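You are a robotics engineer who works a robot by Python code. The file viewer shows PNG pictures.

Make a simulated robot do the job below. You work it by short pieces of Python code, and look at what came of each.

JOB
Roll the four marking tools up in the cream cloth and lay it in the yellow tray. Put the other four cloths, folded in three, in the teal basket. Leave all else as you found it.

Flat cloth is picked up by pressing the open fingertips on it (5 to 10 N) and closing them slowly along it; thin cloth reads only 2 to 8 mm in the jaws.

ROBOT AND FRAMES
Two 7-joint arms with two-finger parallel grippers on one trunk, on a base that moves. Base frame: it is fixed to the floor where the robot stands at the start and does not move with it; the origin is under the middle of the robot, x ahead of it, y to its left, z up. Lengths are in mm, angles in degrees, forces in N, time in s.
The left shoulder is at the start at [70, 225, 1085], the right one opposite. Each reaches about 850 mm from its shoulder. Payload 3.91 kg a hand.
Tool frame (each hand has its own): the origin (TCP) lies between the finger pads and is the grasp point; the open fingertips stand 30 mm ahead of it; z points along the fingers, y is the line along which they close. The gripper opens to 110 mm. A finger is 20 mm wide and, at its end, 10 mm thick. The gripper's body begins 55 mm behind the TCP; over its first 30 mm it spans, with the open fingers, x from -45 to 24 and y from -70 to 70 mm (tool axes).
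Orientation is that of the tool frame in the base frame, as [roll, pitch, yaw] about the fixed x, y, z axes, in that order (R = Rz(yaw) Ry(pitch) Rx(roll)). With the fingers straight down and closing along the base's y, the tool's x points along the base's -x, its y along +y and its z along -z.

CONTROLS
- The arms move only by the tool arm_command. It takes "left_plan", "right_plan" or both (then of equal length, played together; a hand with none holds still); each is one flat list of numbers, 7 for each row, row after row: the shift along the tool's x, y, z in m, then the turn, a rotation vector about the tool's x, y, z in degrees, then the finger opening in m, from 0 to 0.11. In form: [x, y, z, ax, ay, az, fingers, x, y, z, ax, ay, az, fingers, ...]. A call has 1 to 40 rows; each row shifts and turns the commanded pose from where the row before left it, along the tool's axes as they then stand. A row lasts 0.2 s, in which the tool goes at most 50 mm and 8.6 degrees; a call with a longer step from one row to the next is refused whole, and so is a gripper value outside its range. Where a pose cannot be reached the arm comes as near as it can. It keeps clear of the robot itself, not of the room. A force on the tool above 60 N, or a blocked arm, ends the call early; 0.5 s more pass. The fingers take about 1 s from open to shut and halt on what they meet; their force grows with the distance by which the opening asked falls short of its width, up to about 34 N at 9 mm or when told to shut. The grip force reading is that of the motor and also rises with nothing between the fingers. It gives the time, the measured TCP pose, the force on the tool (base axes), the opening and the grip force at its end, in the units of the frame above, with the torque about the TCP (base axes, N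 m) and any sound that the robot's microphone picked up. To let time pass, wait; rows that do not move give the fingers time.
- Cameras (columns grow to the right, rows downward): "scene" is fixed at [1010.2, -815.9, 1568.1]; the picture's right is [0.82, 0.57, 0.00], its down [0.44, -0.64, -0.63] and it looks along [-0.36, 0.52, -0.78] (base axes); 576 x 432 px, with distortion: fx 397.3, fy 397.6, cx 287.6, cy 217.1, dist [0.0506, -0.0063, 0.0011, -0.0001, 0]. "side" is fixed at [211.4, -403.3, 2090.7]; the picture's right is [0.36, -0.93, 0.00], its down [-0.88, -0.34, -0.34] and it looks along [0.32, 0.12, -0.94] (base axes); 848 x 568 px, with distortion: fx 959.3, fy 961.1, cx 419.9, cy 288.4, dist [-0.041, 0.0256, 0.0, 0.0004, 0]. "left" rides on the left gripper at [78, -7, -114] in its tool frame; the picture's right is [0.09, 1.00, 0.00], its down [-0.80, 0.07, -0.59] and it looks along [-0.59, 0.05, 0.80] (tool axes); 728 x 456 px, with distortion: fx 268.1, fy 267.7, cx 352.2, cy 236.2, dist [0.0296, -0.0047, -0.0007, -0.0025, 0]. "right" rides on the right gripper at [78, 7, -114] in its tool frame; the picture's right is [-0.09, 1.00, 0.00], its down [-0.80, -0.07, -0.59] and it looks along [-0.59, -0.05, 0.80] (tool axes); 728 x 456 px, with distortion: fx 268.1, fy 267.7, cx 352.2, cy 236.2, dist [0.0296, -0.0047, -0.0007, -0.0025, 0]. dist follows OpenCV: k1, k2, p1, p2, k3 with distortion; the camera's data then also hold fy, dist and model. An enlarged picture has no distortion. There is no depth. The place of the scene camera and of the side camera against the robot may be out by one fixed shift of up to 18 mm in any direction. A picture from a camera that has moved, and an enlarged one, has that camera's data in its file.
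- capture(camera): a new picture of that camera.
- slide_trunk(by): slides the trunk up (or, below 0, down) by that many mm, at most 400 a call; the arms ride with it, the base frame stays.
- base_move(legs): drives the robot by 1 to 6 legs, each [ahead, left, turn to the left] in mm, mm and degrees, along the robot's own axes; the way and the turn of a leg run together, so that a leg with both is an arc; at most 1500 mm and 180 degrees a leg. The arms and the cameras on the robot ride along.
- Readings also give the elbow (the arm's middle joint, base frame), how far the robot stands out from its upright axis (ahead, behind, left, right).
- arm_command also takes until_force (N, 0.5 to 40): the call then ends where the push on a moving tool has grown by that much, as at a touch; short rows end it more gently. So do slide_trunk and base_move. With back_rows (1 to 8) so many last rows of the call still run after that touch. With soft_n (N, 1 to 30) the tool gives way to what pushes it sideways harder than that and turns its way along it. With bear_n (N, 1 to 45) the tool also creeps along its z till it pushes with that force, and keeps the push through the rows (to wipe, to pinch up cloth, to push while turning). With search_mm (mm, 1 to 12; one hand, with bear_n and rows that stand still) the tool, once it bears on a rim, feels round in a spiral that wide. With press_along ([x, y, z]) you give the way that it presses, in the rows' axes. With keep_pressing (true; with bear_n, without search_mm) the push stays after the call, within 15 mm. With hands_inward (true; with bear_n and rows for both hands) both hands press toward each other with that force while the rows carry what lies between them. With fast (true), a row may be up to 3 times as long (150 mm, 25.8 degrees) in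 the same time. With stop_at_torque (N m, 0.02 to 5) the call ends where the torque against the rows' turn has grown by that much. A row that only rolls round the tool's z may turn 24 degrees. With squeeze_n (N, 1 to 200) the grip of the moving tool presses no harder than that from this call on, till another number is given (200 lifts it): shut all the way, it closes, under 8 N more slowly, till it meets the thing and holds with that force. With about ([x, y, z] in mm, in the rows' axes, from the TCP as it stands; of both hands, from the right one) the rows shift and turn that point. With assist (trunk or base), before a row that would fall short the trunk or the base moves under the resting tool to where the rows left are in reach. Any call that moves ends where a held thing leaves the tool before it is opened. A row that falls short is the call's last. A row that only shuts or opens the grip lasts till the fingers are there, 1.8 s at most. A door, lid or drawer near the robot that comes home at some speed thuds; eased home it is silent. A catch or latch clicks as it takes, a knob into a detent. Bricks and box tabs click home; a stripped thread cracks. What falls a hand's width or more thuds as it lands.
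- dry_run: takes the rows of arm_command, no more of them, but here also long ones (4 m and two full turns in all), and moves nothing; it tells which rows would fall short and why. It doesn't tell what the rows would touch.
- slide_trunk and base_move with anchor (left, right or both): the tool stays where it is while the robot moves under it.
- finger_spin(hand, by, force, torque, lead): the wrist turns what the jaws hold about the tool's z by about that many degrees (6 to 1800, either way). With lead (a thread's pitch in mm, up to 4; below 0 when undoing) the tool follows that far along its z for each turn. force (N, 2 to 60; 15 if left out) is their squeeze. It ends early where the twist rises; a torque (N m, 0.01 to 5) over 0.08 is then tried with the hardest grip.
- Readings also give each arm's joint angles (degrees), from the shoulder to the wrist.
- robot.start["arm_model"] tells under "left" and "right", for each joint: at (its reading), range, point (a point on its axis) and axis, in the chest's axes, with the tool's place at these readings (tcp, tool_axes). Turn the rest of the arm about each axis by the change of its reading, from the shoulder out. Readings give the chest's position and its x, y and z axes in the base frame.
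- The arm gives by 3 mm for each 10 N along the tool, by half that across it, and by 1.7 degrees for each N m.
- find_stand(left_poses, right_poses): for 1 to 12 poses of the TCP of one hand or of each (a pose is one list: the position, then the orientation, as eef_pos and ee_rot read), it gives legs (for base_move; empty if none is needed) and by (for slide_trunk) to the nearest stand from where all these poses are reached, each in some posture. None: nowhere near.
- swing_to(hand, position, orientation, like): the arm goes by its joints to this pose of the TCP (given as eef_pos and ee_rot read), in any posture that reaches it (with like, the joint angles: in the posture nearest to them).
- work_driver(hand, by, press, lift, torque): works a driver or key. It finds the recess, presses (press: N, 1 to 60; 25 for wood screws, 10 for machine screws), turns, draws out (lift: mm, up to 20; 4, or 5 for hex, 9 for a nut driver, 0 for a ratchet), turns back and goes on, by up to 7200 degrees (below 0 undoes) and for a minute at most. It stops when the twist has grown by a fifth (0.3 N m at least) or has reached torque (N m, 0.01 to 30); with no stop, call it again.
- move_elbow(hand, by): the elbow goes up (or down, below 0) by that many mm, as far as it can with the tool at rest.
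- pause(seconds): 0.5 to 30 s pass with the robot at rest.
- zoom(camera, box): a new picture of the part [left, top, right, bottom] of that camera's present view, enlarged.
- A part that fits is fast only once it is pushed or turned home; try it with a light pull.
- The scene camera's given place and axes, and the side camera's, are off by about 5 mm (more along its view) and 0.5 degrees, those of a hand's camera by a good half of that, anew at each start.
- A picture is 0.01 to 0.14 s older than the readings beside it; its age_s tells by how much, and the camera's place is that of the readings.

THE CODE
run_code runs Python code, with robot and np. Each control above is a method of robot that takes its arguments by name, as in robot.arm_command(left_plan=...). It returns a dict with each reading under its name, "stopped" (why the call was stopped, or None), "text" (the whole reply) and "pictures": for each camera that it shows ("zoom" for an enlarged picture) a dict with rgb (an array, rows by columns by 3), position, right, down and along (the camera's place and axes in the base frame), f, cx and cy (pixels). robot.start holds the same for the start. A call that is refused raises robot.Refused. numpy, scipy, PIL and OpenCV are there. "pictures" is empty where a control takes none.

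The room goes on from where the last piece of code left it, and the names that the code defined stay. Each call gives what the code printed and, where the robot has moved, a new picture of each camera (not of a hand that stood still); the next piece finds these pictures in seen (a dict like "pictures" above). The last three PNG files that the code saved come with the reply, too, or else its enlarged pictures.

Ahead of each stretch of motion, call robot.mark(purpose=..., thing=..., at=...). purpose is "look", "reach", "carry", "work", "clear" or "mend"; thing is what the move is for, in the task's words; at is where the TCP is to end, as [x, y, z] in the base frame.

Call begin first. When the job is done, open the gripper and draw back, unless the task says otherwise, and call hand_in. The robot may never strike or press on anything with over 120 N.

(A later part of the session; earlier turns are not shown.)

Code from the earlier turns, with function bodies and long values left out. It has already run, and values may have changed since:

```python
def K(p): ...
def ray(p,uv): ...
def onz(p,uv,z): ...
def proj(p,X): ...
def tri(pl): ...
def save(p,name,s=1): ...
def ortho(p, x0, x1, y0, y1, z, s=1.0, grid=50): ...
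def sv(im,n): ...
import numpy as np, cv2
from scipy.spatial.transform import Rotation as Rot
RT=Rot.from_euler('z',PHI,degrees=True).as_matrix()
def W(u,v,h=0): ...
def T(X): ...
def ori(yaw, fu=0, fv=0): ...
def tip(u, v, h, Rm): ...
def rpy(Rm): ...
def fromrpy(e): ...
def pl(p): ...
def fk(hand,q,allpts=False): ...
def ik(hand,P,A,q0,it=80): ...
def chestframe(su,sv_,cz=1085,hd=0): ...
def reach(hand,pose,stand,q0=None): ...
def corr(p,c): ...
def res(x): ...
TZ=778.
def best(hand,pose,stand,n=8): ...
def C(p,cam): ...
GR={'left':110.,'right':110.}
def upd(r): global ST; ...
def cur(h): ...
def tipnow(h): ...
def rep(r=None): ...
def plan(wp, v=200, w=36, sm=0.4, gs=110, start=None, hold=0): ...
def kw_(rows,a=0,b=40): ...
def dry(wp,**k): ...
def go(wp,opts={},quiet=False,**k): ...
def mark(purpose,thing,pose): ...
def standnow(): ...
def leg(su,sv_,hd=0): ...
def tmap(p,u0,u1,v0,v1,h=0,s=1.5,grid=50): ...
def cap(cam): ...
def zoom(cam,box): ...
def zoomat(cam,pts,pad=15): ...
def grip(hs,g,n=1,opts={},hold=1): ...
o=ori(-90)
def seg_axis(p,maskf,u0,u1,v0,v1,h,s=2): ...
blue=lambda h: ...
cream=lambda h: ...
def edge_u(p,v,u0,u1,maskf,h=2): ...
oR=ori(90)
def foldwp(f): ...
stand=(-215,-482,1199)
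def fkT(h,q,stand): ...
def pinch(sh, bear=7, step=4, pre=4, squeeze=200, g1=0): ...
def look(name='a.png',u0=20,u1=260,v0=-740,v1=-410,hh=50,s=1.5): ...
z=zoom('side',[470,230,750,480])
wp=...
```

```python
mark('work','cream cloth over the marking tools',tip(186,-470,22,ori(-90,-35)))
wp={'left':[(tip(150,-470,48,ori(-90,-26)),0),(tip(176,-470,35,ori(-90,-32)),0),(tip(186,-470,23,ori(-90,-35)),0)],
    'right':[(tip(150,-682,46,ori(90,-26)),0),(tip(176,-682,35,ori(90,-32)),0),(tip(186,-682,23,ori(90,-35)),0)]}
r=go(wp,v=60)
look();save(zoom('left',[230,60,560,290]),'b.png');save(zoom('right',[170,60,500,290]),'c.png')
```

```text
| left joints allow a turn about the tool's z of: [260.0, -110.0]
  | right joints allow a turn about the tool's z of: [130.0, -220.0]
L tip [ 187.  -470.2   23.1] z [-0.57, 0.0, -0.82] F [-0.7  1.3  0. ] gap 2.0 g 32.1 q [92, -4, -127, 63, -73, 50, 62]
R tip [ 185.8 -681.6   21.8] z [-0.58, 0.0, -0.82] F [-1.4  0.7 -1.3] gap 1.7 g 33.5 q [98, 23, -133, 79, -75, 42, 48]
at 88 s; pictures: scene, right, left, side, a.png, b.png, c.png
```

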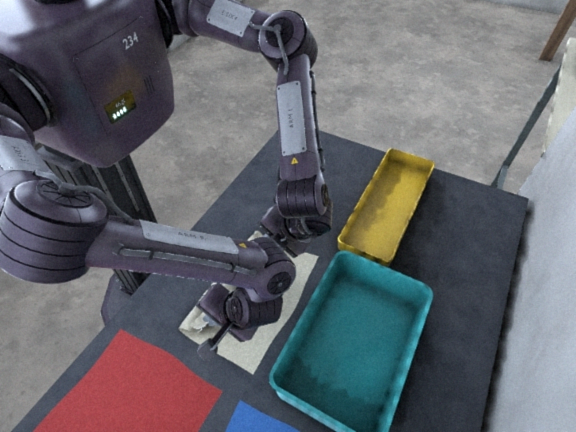

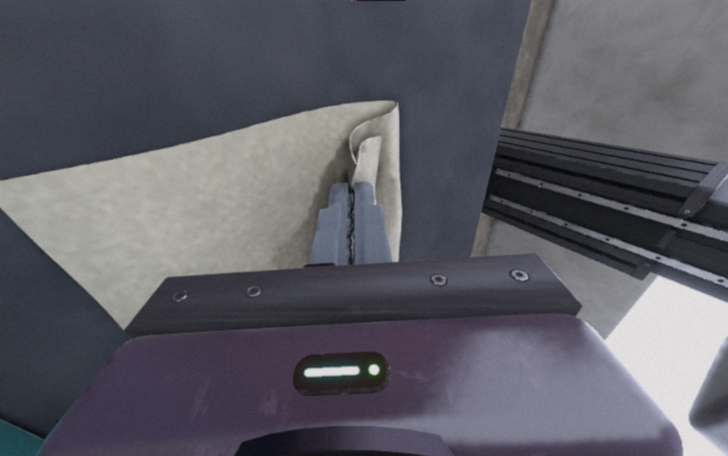

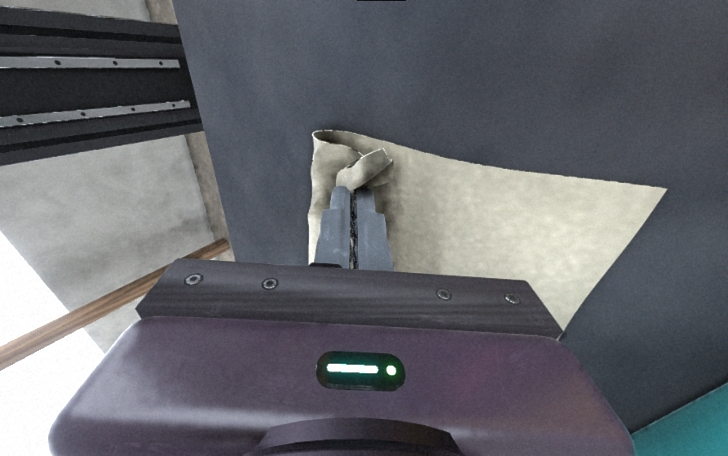

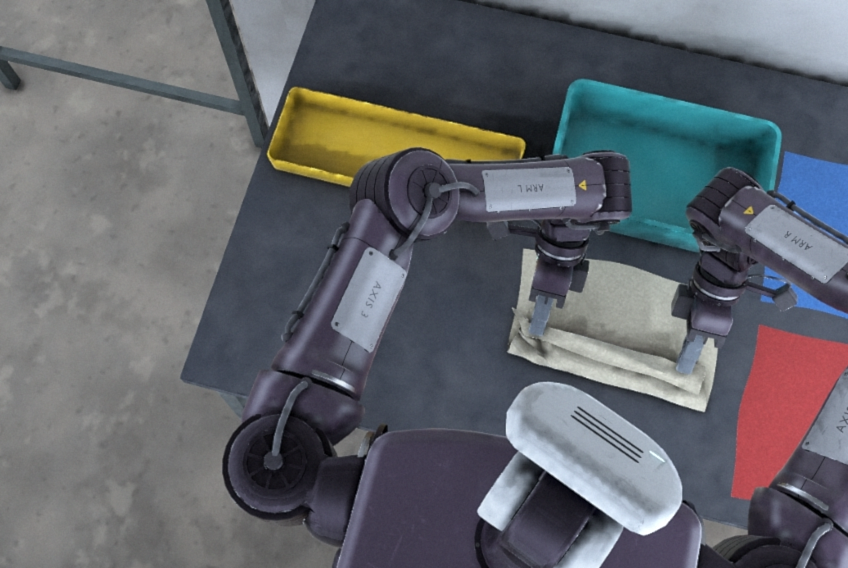

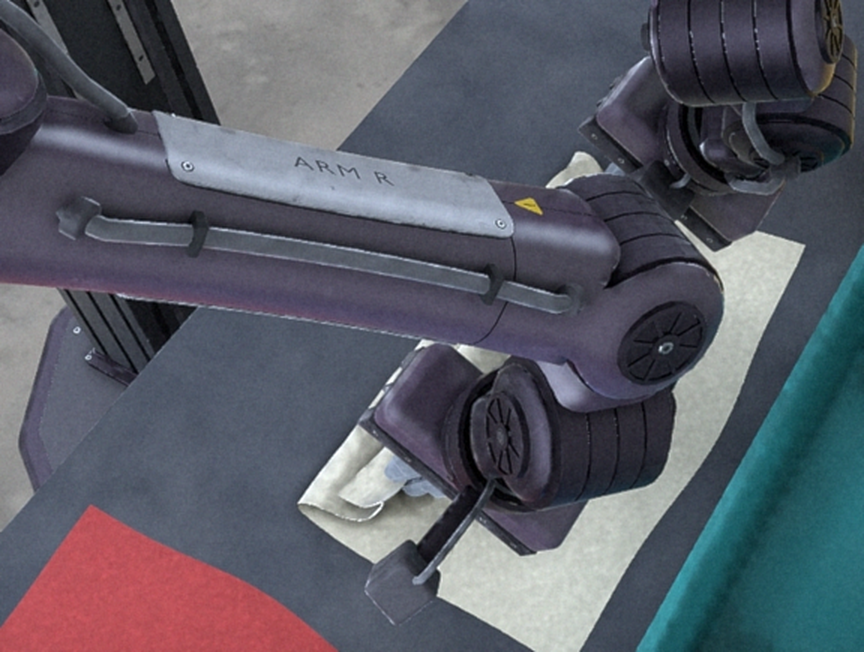

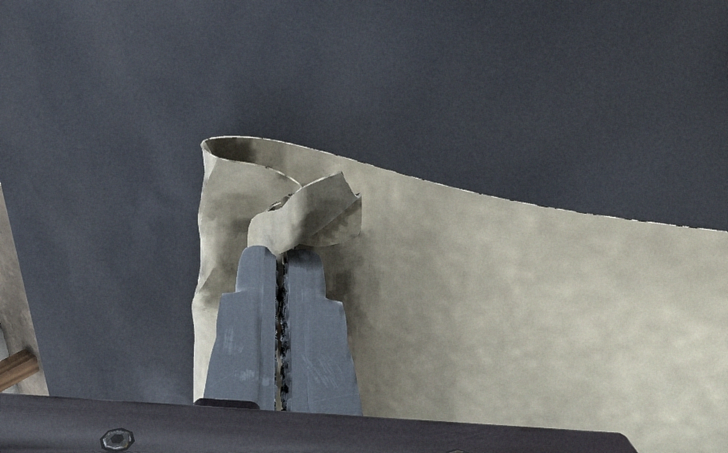

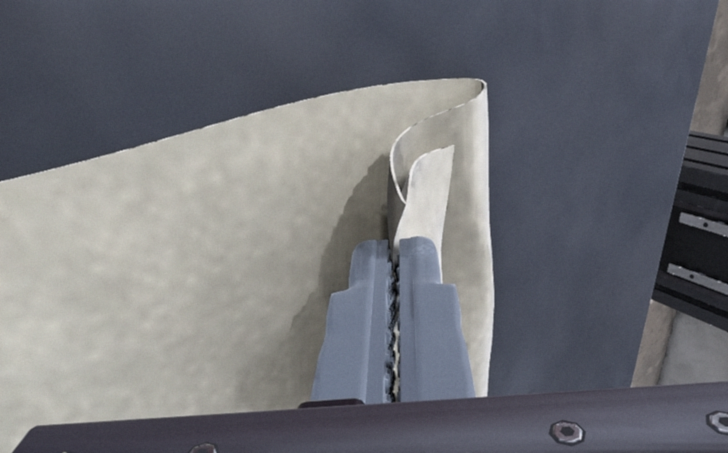

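```python
mark('clear','cream cloth',tip(192,-470,24,ori(-90,-35)))
wp={'left':[(tip(194,-470,24,ori(-90,-35)),36)],'right':[(tip(194,-682,24,ori(90,-35)),36)]}
r=go(wp,v=30,gs=60,hold=2)
save(zoom('side',[480,230,750,440]),'a.png');save(zoom('left',[230,60,560,290]),'b.png');save(zoom('right',[170,60,500,290]),'c.png')
```

```text
| left joints allow a turn about the tool's z of: [250.0, -120.0]
  | right joints allow a turn about the tool's z of: [130.0, -220.0]
L tip [ 193.5 -469.6   23.5] z [-0.57, 0.0, -0.82] F [ 0.5  4.1 -0.4] gap 36.2 g 0.0 q [92, -6, -128, 61, -73, 52, 61]
R tip [ 194.  -682.4   24.2] z [-0.58, -0.0, -0.82] F [-3.3  0.5 -0.9] gap 36.0 g 0.0 q [98, 22, -134, 77, -76, 43, 46]
at 90 s; pictures: scene, right, left, side, a.png, b.png, c.png
```

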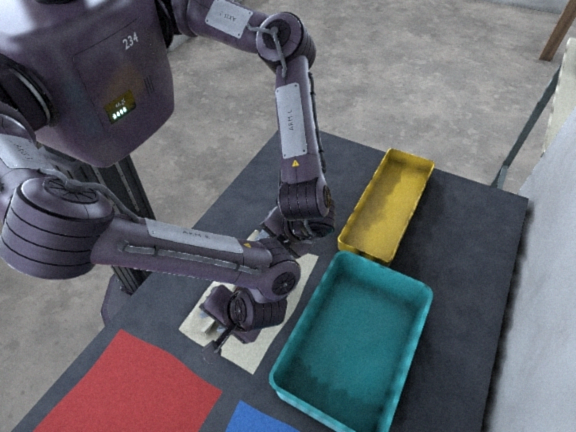

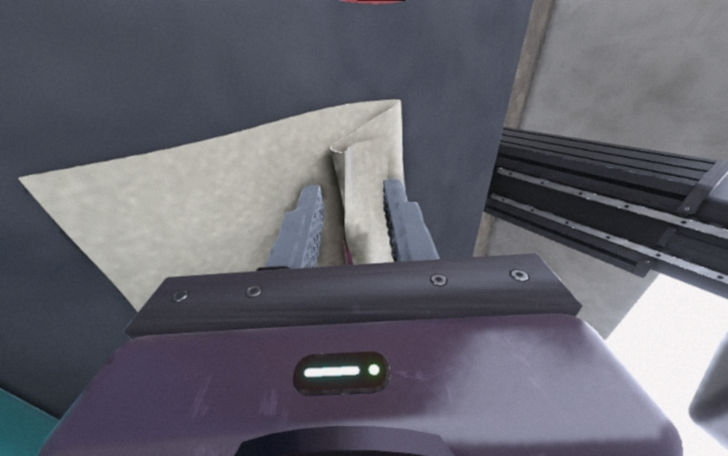

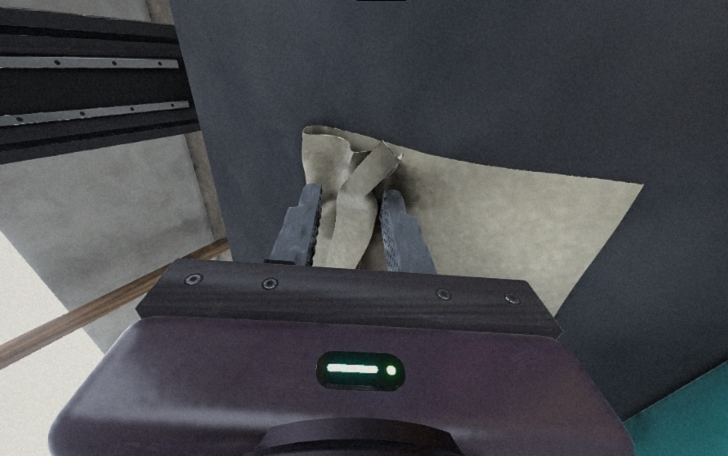

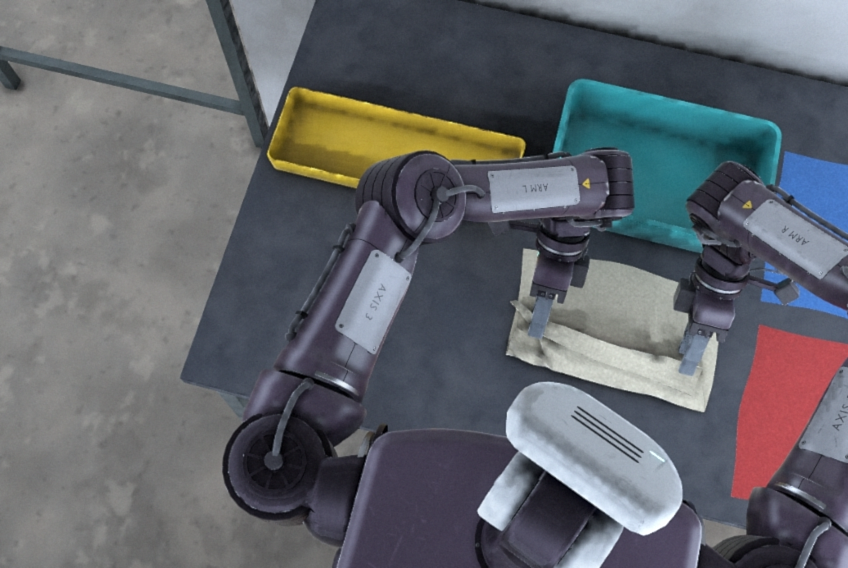

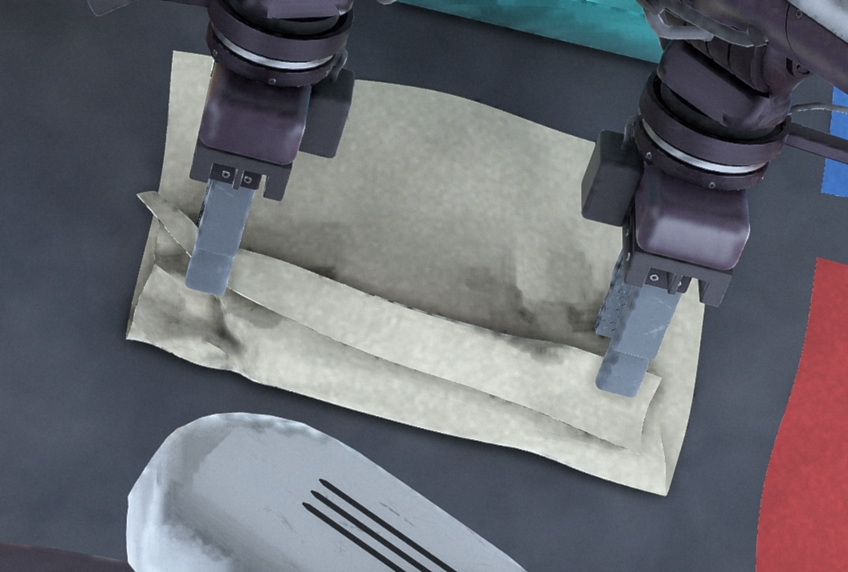

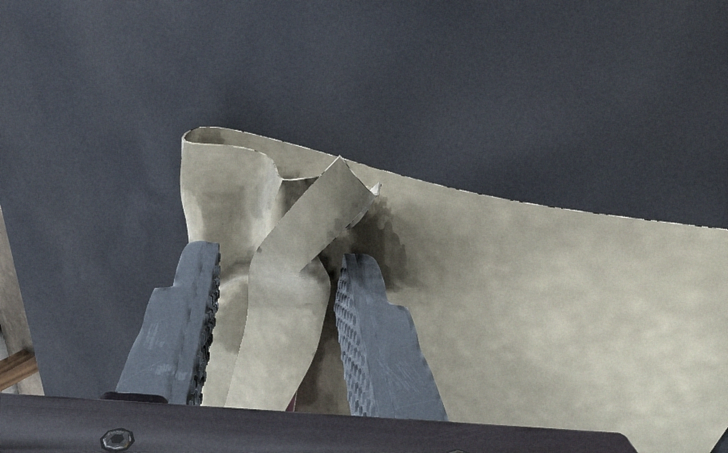

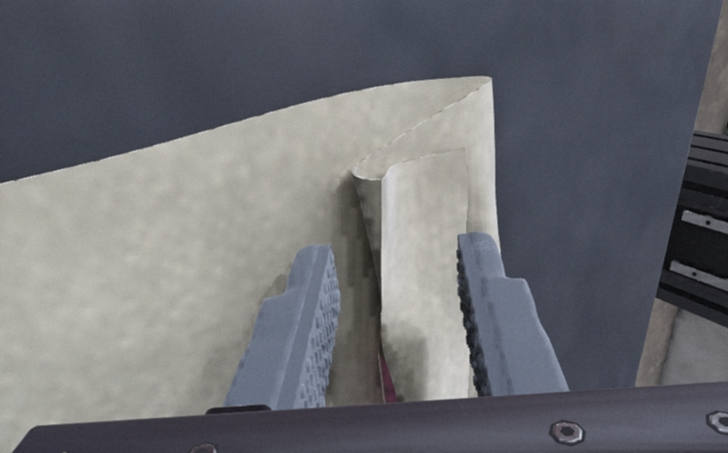

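```python
z=zoom('side',[490,270,730,430]);sv(tmap(z,110,260,-750,-410,15,3.5,20),'a.png')
save(zoom('left',[285,110,425,260]),'b.png',1.2);save(zoom('right',[290,90,430,260]),'c.png',1.2)
```

```text
at 90 s; pictures: a.png, b.png, c.png
```

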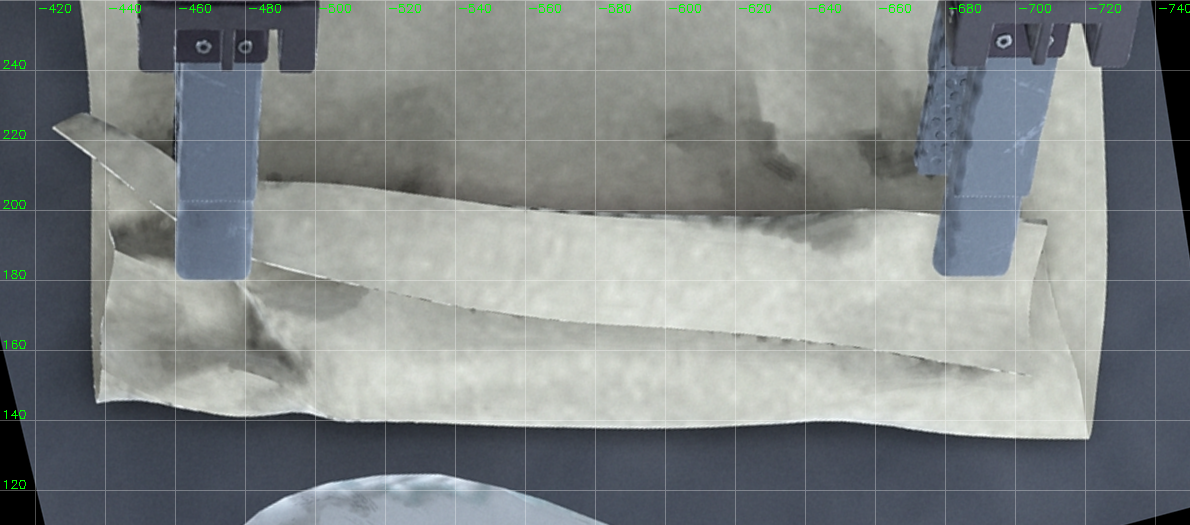

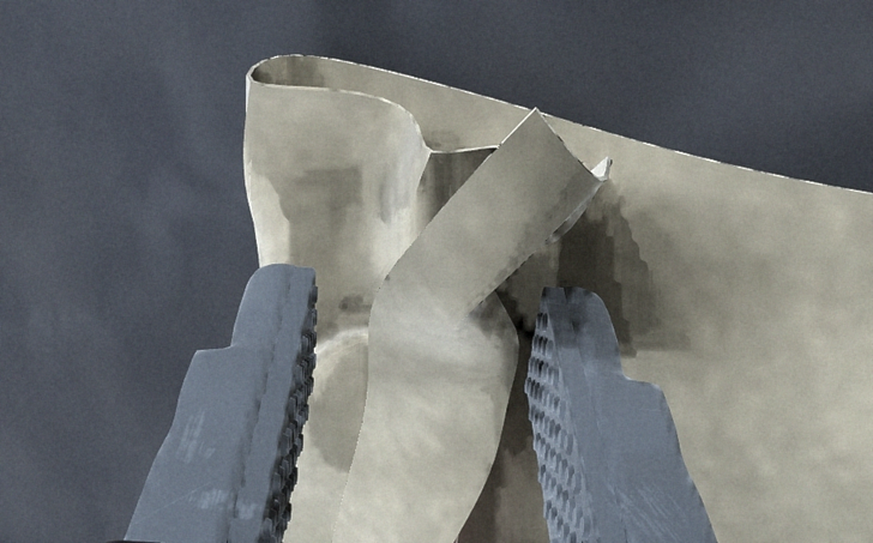

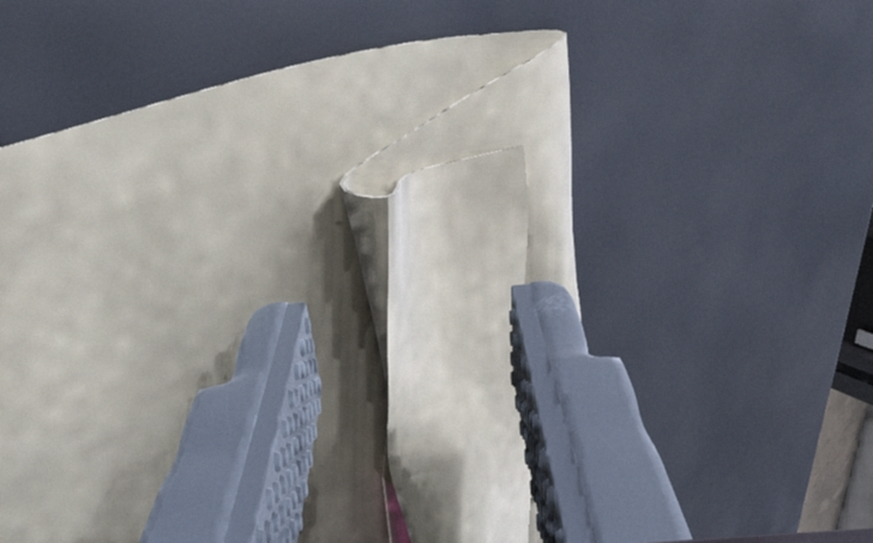

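```python
zl=zoom('left',[285,110,425,260]);zr=zoom('right',[290,90,430,260])
def mp(px,py,u1=260,v1=-410,s=3.5,h=15): return proj(z,[W(u1-py/s,v1-px/s,h)])[0]
def tr2(a,b):
    X,e=tri([a,b]);return T(X),e
print('L corner',tr2((z,mp(54,127)),(zl,(535/1.2,108/1.2))))
print('L fold end',tr2((z,mp(88,113)),(zl,(610/1.2,172/1.2))))
print('L flap fold',tr2((z,mp(97,402)),(zl,(248/1.2,75/1.2))))
print('R corner',tr2((z,mp(1030,375)),(zr,(523/1.2,147/1.2))))
print('R hem top',tr2((z,mp(1047,224)),(zr,(390/1.2,195/1.2))))
print('R flap fold',tr2((z,mp(1089,438)),(zr,(566/1.2,32/1.2))))
def curve3(pa,uvs,pb,poly,hs=np.arange(0,50,0.5)):
    # for pixel(s) in pa find the height at which they fall on polyline poly of pb
    poly=np.array(poly,float);out=[]
    for uv in uvs:
        X=np.array([onz(pa,[uv],TZ+h)[0] for h in hs]);q=proj(pb,X);d=np.full(len(q),1e9)
        for a,b in zip(poly[:-1],poly[1:]):
            t=np.clip((q-a)@(b-a)/((b-a)@(b-a)),0,1);d=np.minimum(d,np.linalg.norm(q-a-t[:,None]*(b-a),axis=1))
        k=d.argmin();out.append(np.r_[T(X[k]),d[k]])
    return np.array(out)
edge=[mp(*p) for p in[(54,127),(175,218),(252,259),(400,297),(560,320),(750,337),(900,353),(1030,375)]]
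print(curve3(zl,np.array([(387,275),(368,340),(362,420),(335,530)])/1.2,z,edge))
print(curve3(zr,np.array([(527,200),(525,270),(530,520)])/1.2,z,edge))
```

```text
L corner (array([ 214.3, -425.3,   41.2]), [0.0, 0.0])
L fold end (array([ 221.5, -434.3,   31.4]), [0.7, 0.7])
L flap fold (array([ 145.2, -439.4,   17. ]), [1.8, 1.8])
R corner (array([ 155.3, -706.4,    7. ]), [0.3, 0.3])
R hem top (array([ 194.9, -709.3,   17.4]), [0.8, 0.8])
R flap fold (array([ 138.8, -724.4,    1.7]), [0.1, 0.1])
[[ 192.5 -455.6   38.     0.2]
 [ 185.4 -471.9   32.     0.3]
 [ 179.6 -494.4   24.5    0.2]
 [ 172.4 -527.1   22.     0.1]]
[[ 156.3 -696.6    9.5    0.7]
 [ 158.  -681.9   10.5    0.5]
 [ 163.4 -618.7   17.5    0. ]]
at 90 s; pictures: 114_zoom.png, 115_zoom.png
```

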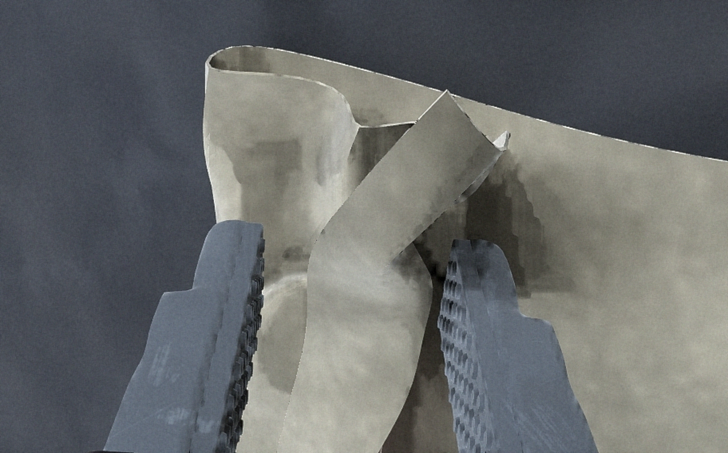

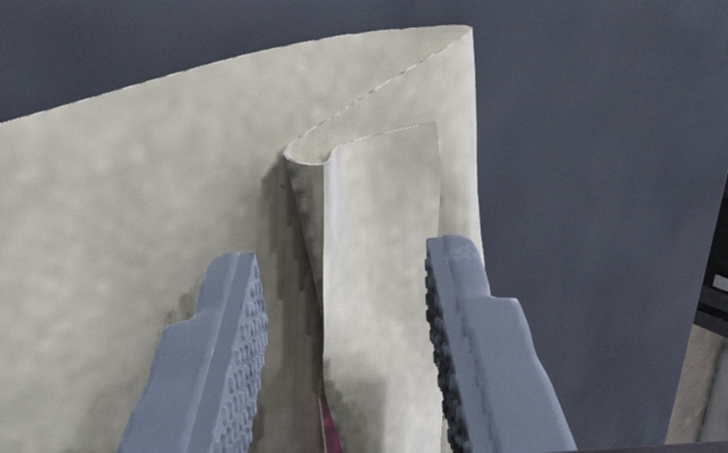

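```python
mark('work','hem of the cream cloth',tip(222,-470,20,o))
wp={'left':[(tip(191,-470,28,ori(-90,-15)),46),(tip(190,-470,24,ori(-90,0)),46),(tip(222,-470,20,o),46,45)],
    'right':[(tip(181,-683,28,ori(90,-15)),64),(tip(179,-683,8,ori(90,0)),64),(tip(222,-683,8.5,oR),64,45)]}
r=go(wp,v=45)
save(zoom('left',[230,60,560,290]),'b.png');save(zoom('right',[170,60,500,290]),'c.png')
```

```text
| left joints allow a turn about the tool's z of: [270.0, -90.0]
  | right joints allow a turn about the tool's z of: [110.0, -240.0]
L tip [ 220.9 -469.7   19.7] z [-0.0, 0.0, -1.0] F [ 1.   2.  -0.5] gap 46.4 g 0.1 q [97, 9, -118, 94, -63, 5, 84]
R tip [ 222.  -683.3    8.9] z [0.0, -0.0, -1.0] F [ 0.3  0.5 -0.1] gap 64.1 g 0.0 q [98, 44, -122, 108, -63, -3, 62]
at 93 s; pictures: scene, right, left, side, b.png, c.png
```

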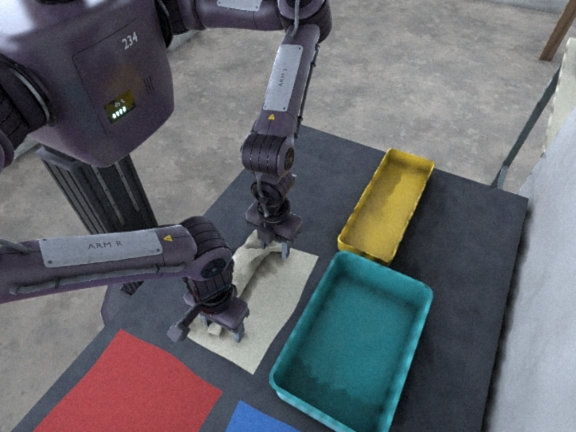

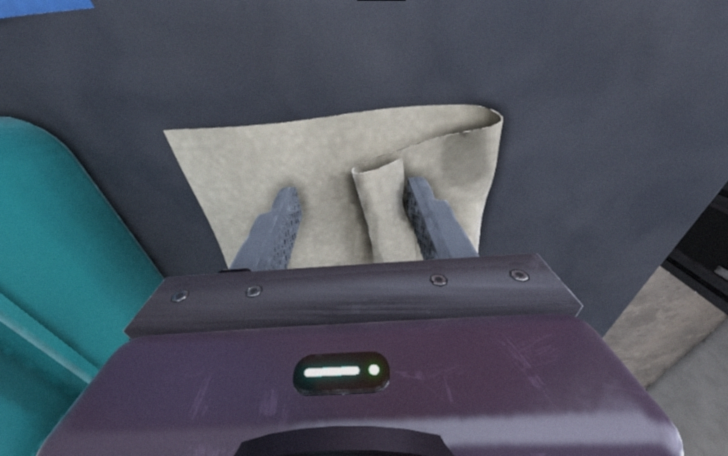

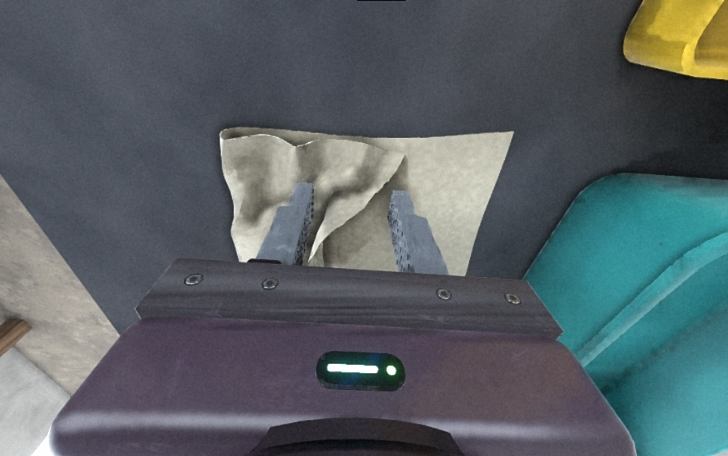

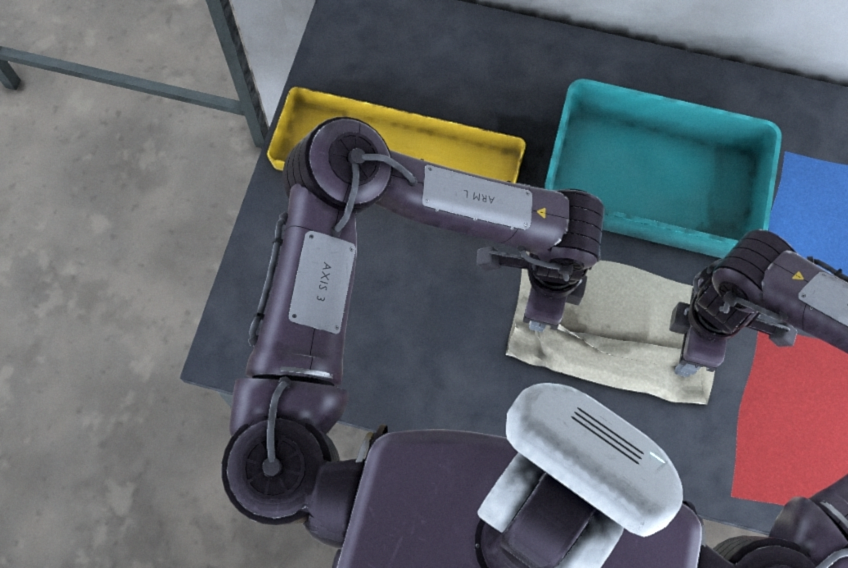

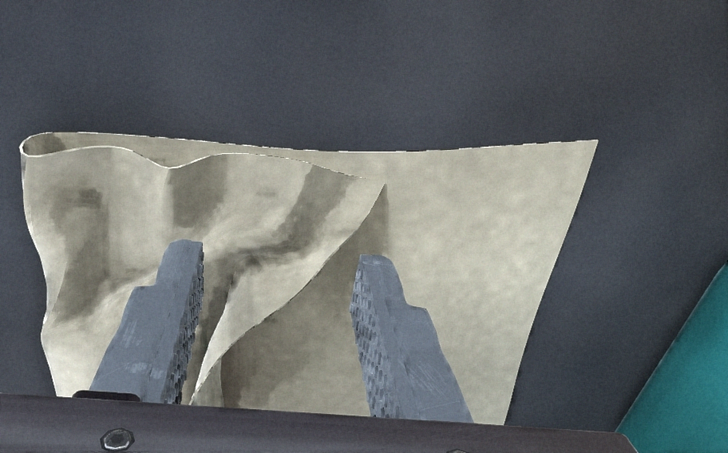

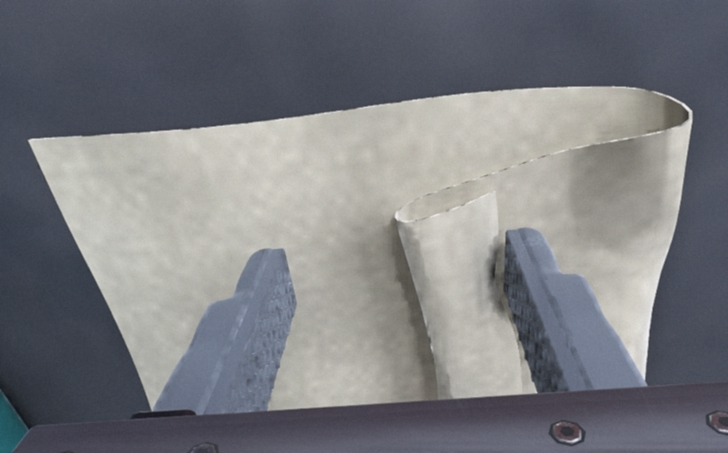

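```python
mark('work','hem of the cream cloth',tip(255,-474,20,o))
wp={'left':[(tip(255,-476,19,o),46,45)],'right':[(tip(266,-683,9,oR),64,45)]}
r=go(wp,v=45)
save(zoom('side',[480,230,750,440]),'a.png');save(zoom('left',[200,60,530,290]),'b.png');save(zoom('right',[230,60,560,290]),'c.png')
```

```text
| left joints allow a turn about the tool's z of: [270.0, -100.0]
  | right joints allow a turn about the tool's z of: [120.0, -240.0]
L tip [ 255.4 -476.8   18.8] z [-0.0, 0.0, -1.0] F [ 1.   3.5 -0.4] gap 46.4 g 0.0 q [97, 6, -120, 86, -62, 9, 80]
R tip [ 266.2 -683.4    9.1] z [0.01, 0.0, -1.0] F [-0.4  0.3 -0.8] gap 64.1 g 0.1 q [97, 40, -121, 98, -63, 1, 57]
at 94 s; pictures: scene, right, left, side, a.png, b.png, c.png
```

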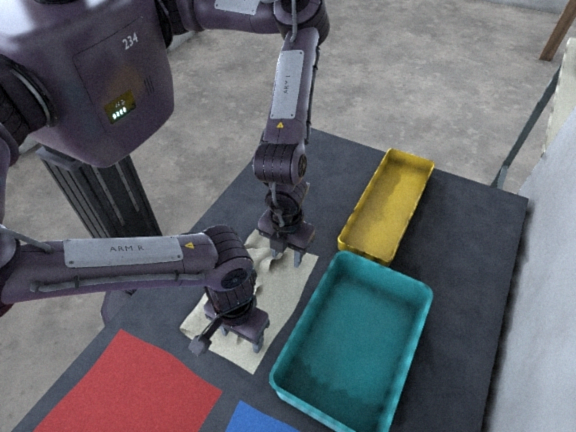

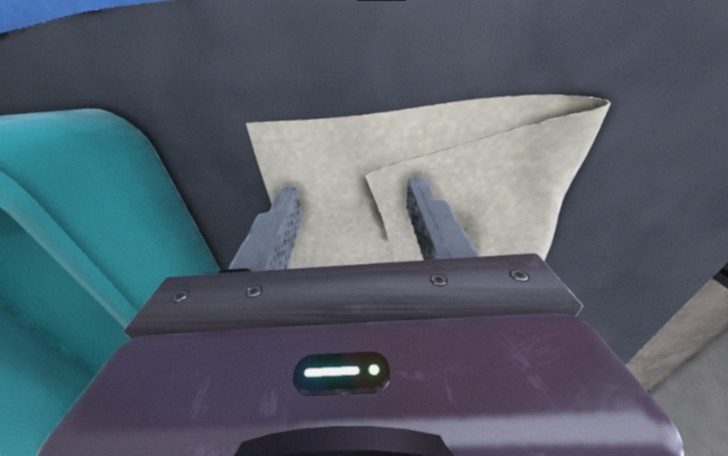

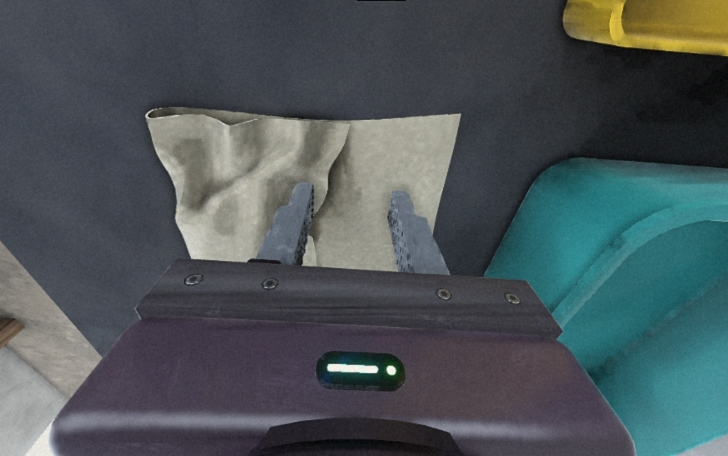

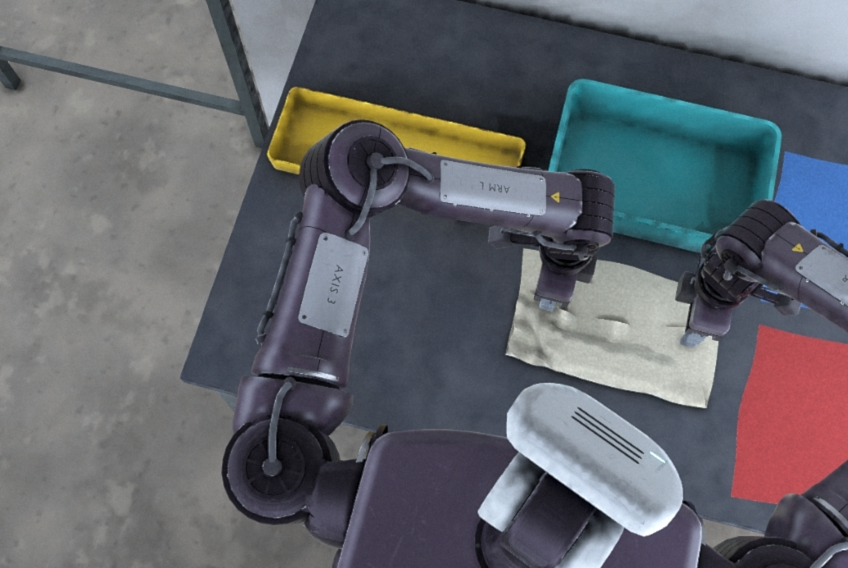

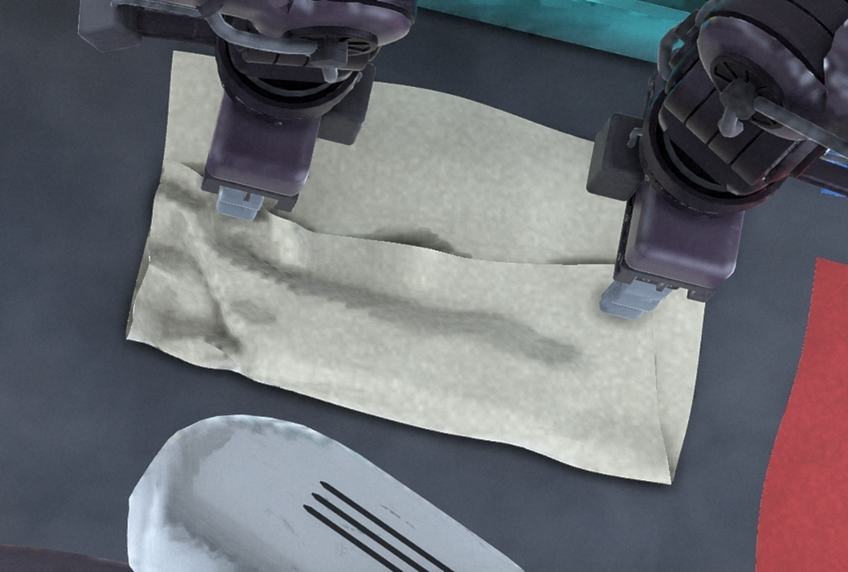

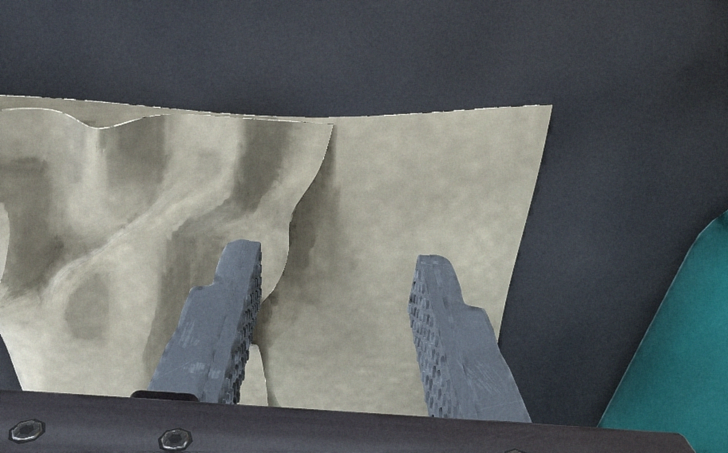

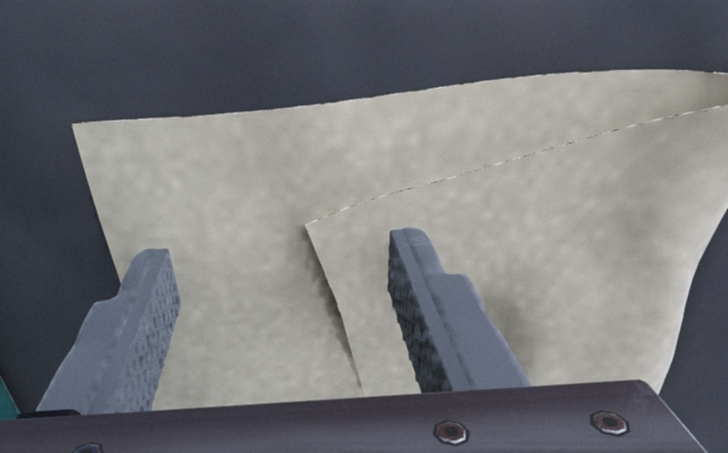

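```python
z=zoom('side',[490,240,740,430]);sv(tmap(z,110,340,-750,-410,12,3,20),'a.png')
def oL(fu,ln=20): return RT@Rot.from_rotvec([0,-np.radians(fu),0]).as_matrix()@RT.T@ori(-90,0,-ln)
def oRr(fu,ln=20): return RT@Rot.from_rotvec([0,-np.radians(fu),0]).as_matrix()@RT.T@ori(90,0,ln)
for u in(135,160):
  for f in(50,40,0,-45,-55):
    a=best('left',tip(u,-531,10,oL(f)),stand);b=best('right',tip(u,-611,10,oRr(f)),stand)
    print(u,f,None if a is None else (round(a[0]),a[1].round(0)),None if b is None else (round(b[0]),b[1].round(0)))
dry({'left':[(tip(240,-490,50,oL(0,8)),0),(tip(183,-531,40,oL(0)),0),(tip(183,-531,20,oL(0)),0),(tip(135,-531,20,oL(0)),0),(tip(135,-531,20,oL(-45)),0),(tip(135,-531,20,oL(-45)),0)],
     'right':[(tip(245,-660,50,oRr(0,8)),0),(tip(183,-611,40,oRr(0)),0),(tip(183,-611,20,oRr(0)),0),(tip(135,-611,20,oRr(0)),0),(tip(135,-611,20,oRr(-45)),0),(tip(135,-611,20,oRr(40)),0)]})
```

```text
135 50 (24, array([ 16.,  28., -94., 117.,  60., -49., -63.])) (13, array([  45.,   67., -123.,  131.,   47.,  -34.,  -31.]))
135 40 (23, array([ 22.,  32., -91., 121.,  40., -63., -42.])) (9, array([  38.,   74., -102.,  135.,   18.,  -40.,  -13.]))
135 0 (32, array([  88.,   20., -115.,  110.,  -46.,   -9.,   85.])) (22, array([  89.,   57., -119.,  122.,  -47.,   -5.,   58.]))
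135 -45 (27, array([  83.,    6., -120.,   69.,  -55.,   52.,   76.])) (19, array([  87.,   28., -126.,   79.,  -65.,   52.,   55.]))
135 -55 (20, array([  81.,   -2., -127.,   56.,  -57.,   69.,   73.])) (12, array([  86.,   17., -135.,   66.,  -69.,   69.,   48.]))
160 50 (28, array([ 19.,  29., -92., 116.,  53., -51., -56.])) (15, array([  46.,   67., -118.,  129.,   40.,  -35.,  -25.]))
160 40 (24, array([ 21.,  33., -84., 120.,  27., -62., -35.])) (12, array([ 38.,  72., -96., 132.,  10., -39.,  -7.]))
160 0 (32, array([  89.,   20., -115.,  106.,  -45.,   -6.,   82.])) (27, array([  90.,   54., -118.,  117.,  -47.,   -2.,   58.]))
160 -45 (24, array([  83.,    2., -123.,   61.,  -56.,   58.,   73.])) (18, array([  88.,   23., -129.,   72.,  -66.,   57.,   52.]))
160 -55 (13, array([  81.,   -7., -134.,   47.,  -55.,   78.,   72.])) (6, array([  83.,    9., -141.,   52.,  -78.,   78.,   35.]))
dry 27 rows: every row is in reach
at 94 s; pictures: scene, side, a.png
```

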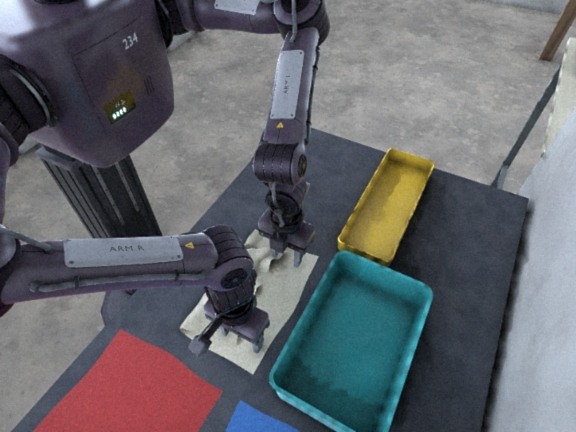

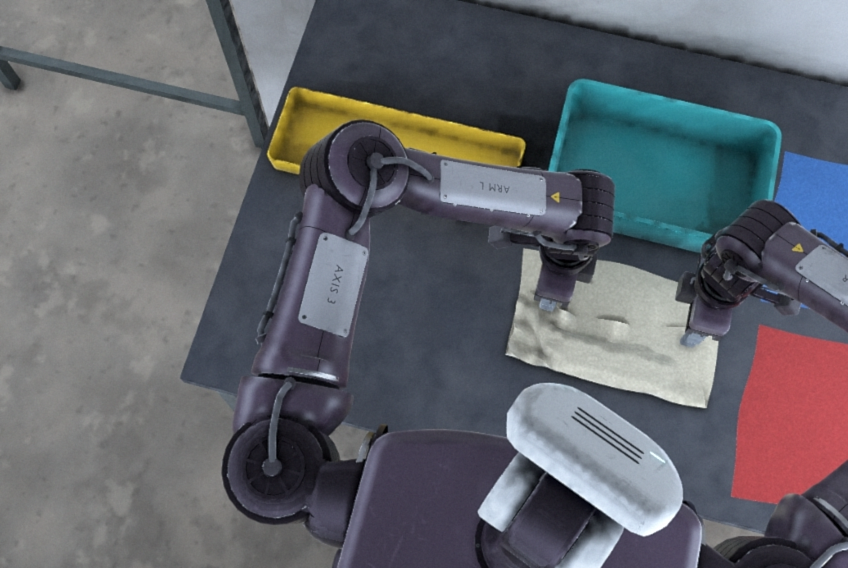

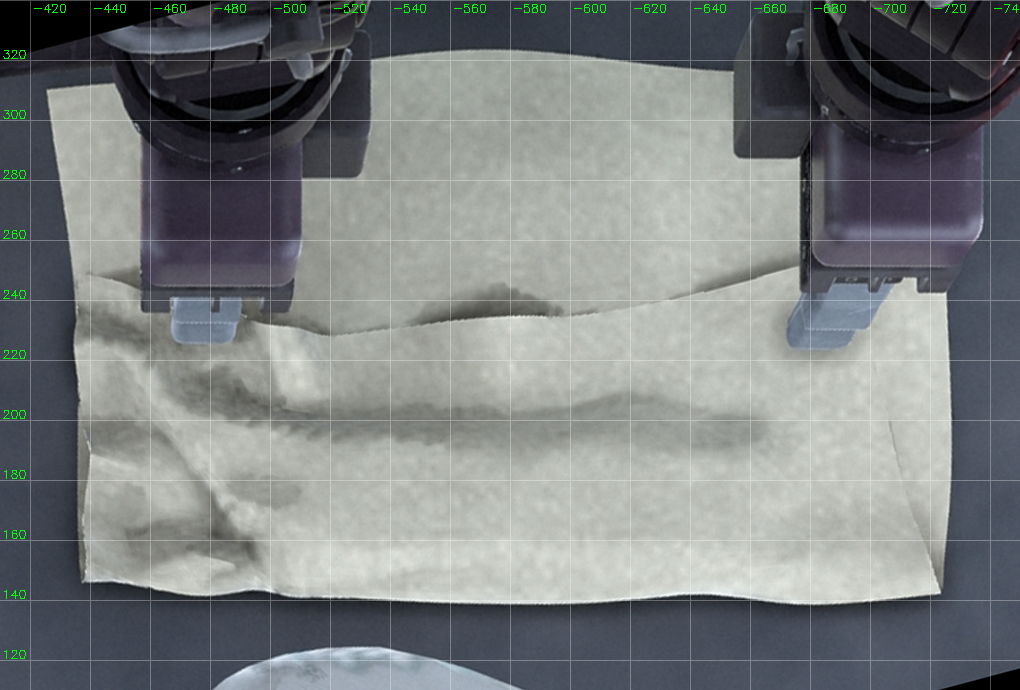

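```python
mark('work','bundle in the cream cloth',tip(138,-533,20,oL(0)))
r=go({'left':[(tip(245,-485,45,oL(0,5)),30),(tip(183,-533,42,oL(0)),0),(tip(183,-533,23,oL(0)),0,60)],
      'right':[(tip(255,-672,42,oRr(0,5)),40),(tip(183,-609,42,oRr(0)),0),(tip(183,-609,23,oRr(0)),0,60)]},v=120)
def bearmove(d,n,bear,pre=3,post=0,opts={}):
    kw={}
    for h,dd in d.items():
        Rm=cur(h)[1];dt=Rm.T@(RT@np.array(dd,float))/1000/n
        rows=[[0]*6+[GR[h]/1000]]*pre+[list(dt)+[0,0,0,GR[h]/1000]]*n+[[0]*6+[GR[h]/1000]]*post
        kw[h+'_plan']=[float(x) for r_ in rows for x in r_]
    r=upd(robot.arm_command(**kw,bear_n=bear,**opts));rep(r);return r
r=bearmove({'left':(-44,0,3),'right':(-44,0,3)},9,4,pre=3)
save(zoom('left',[200,60,530,290]),'b.png');save(zoom('right',[200,60,530,290]),'c.png')
z=zoom('side',[490,240,740,450]);sv(tmap(z,80,340,-750,-410,12,2.6,20),'a.png')
```

```text
| left joints allow a turn about the tool's z of: [270.0, -100.0]
  | right joints allow a turn about the tool's z of: [110.0, -240.0]
L tip [ 182.6 -532.6   23.9] z [0.0, -0.34, -0.94] F [ 1.9  2.6 -0.2] gap 0.0 g 26.2 q [92, 19, -115, 105, -46, -3, 83]
R tip [ 182.7 -609.    22.6] z [-0.0, 0.34, -0.94] F [0.9 0.4 0.9] gap 0.0 g 26.4 q [94, 54, -118, 117, -49, 0, 60]
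  | left joints allow a turn about the tool's z of: [280.0, -100.0]
  | right joints allow a turn about the tool's z of: [110.0, -240.0]
L tip [ 139.1 -534.4   20.7] z [0.01, -0.34, -0.94] F [1.5 3.8 2.1] gap 0.0 g 26.2 q [90, 20, -114, 112, -47, -9, 87]
R tip [ 139.1 -606.4   19.5] z [0.0, 0.34, -0.94] F [1.6 1.  3.5] gap 0.0 g 26.7 q [92, 58, -119, 125, -48, -6, 61]
at 100 s; pictures: scene, right, left, side, b.png, c.png, a.png
```

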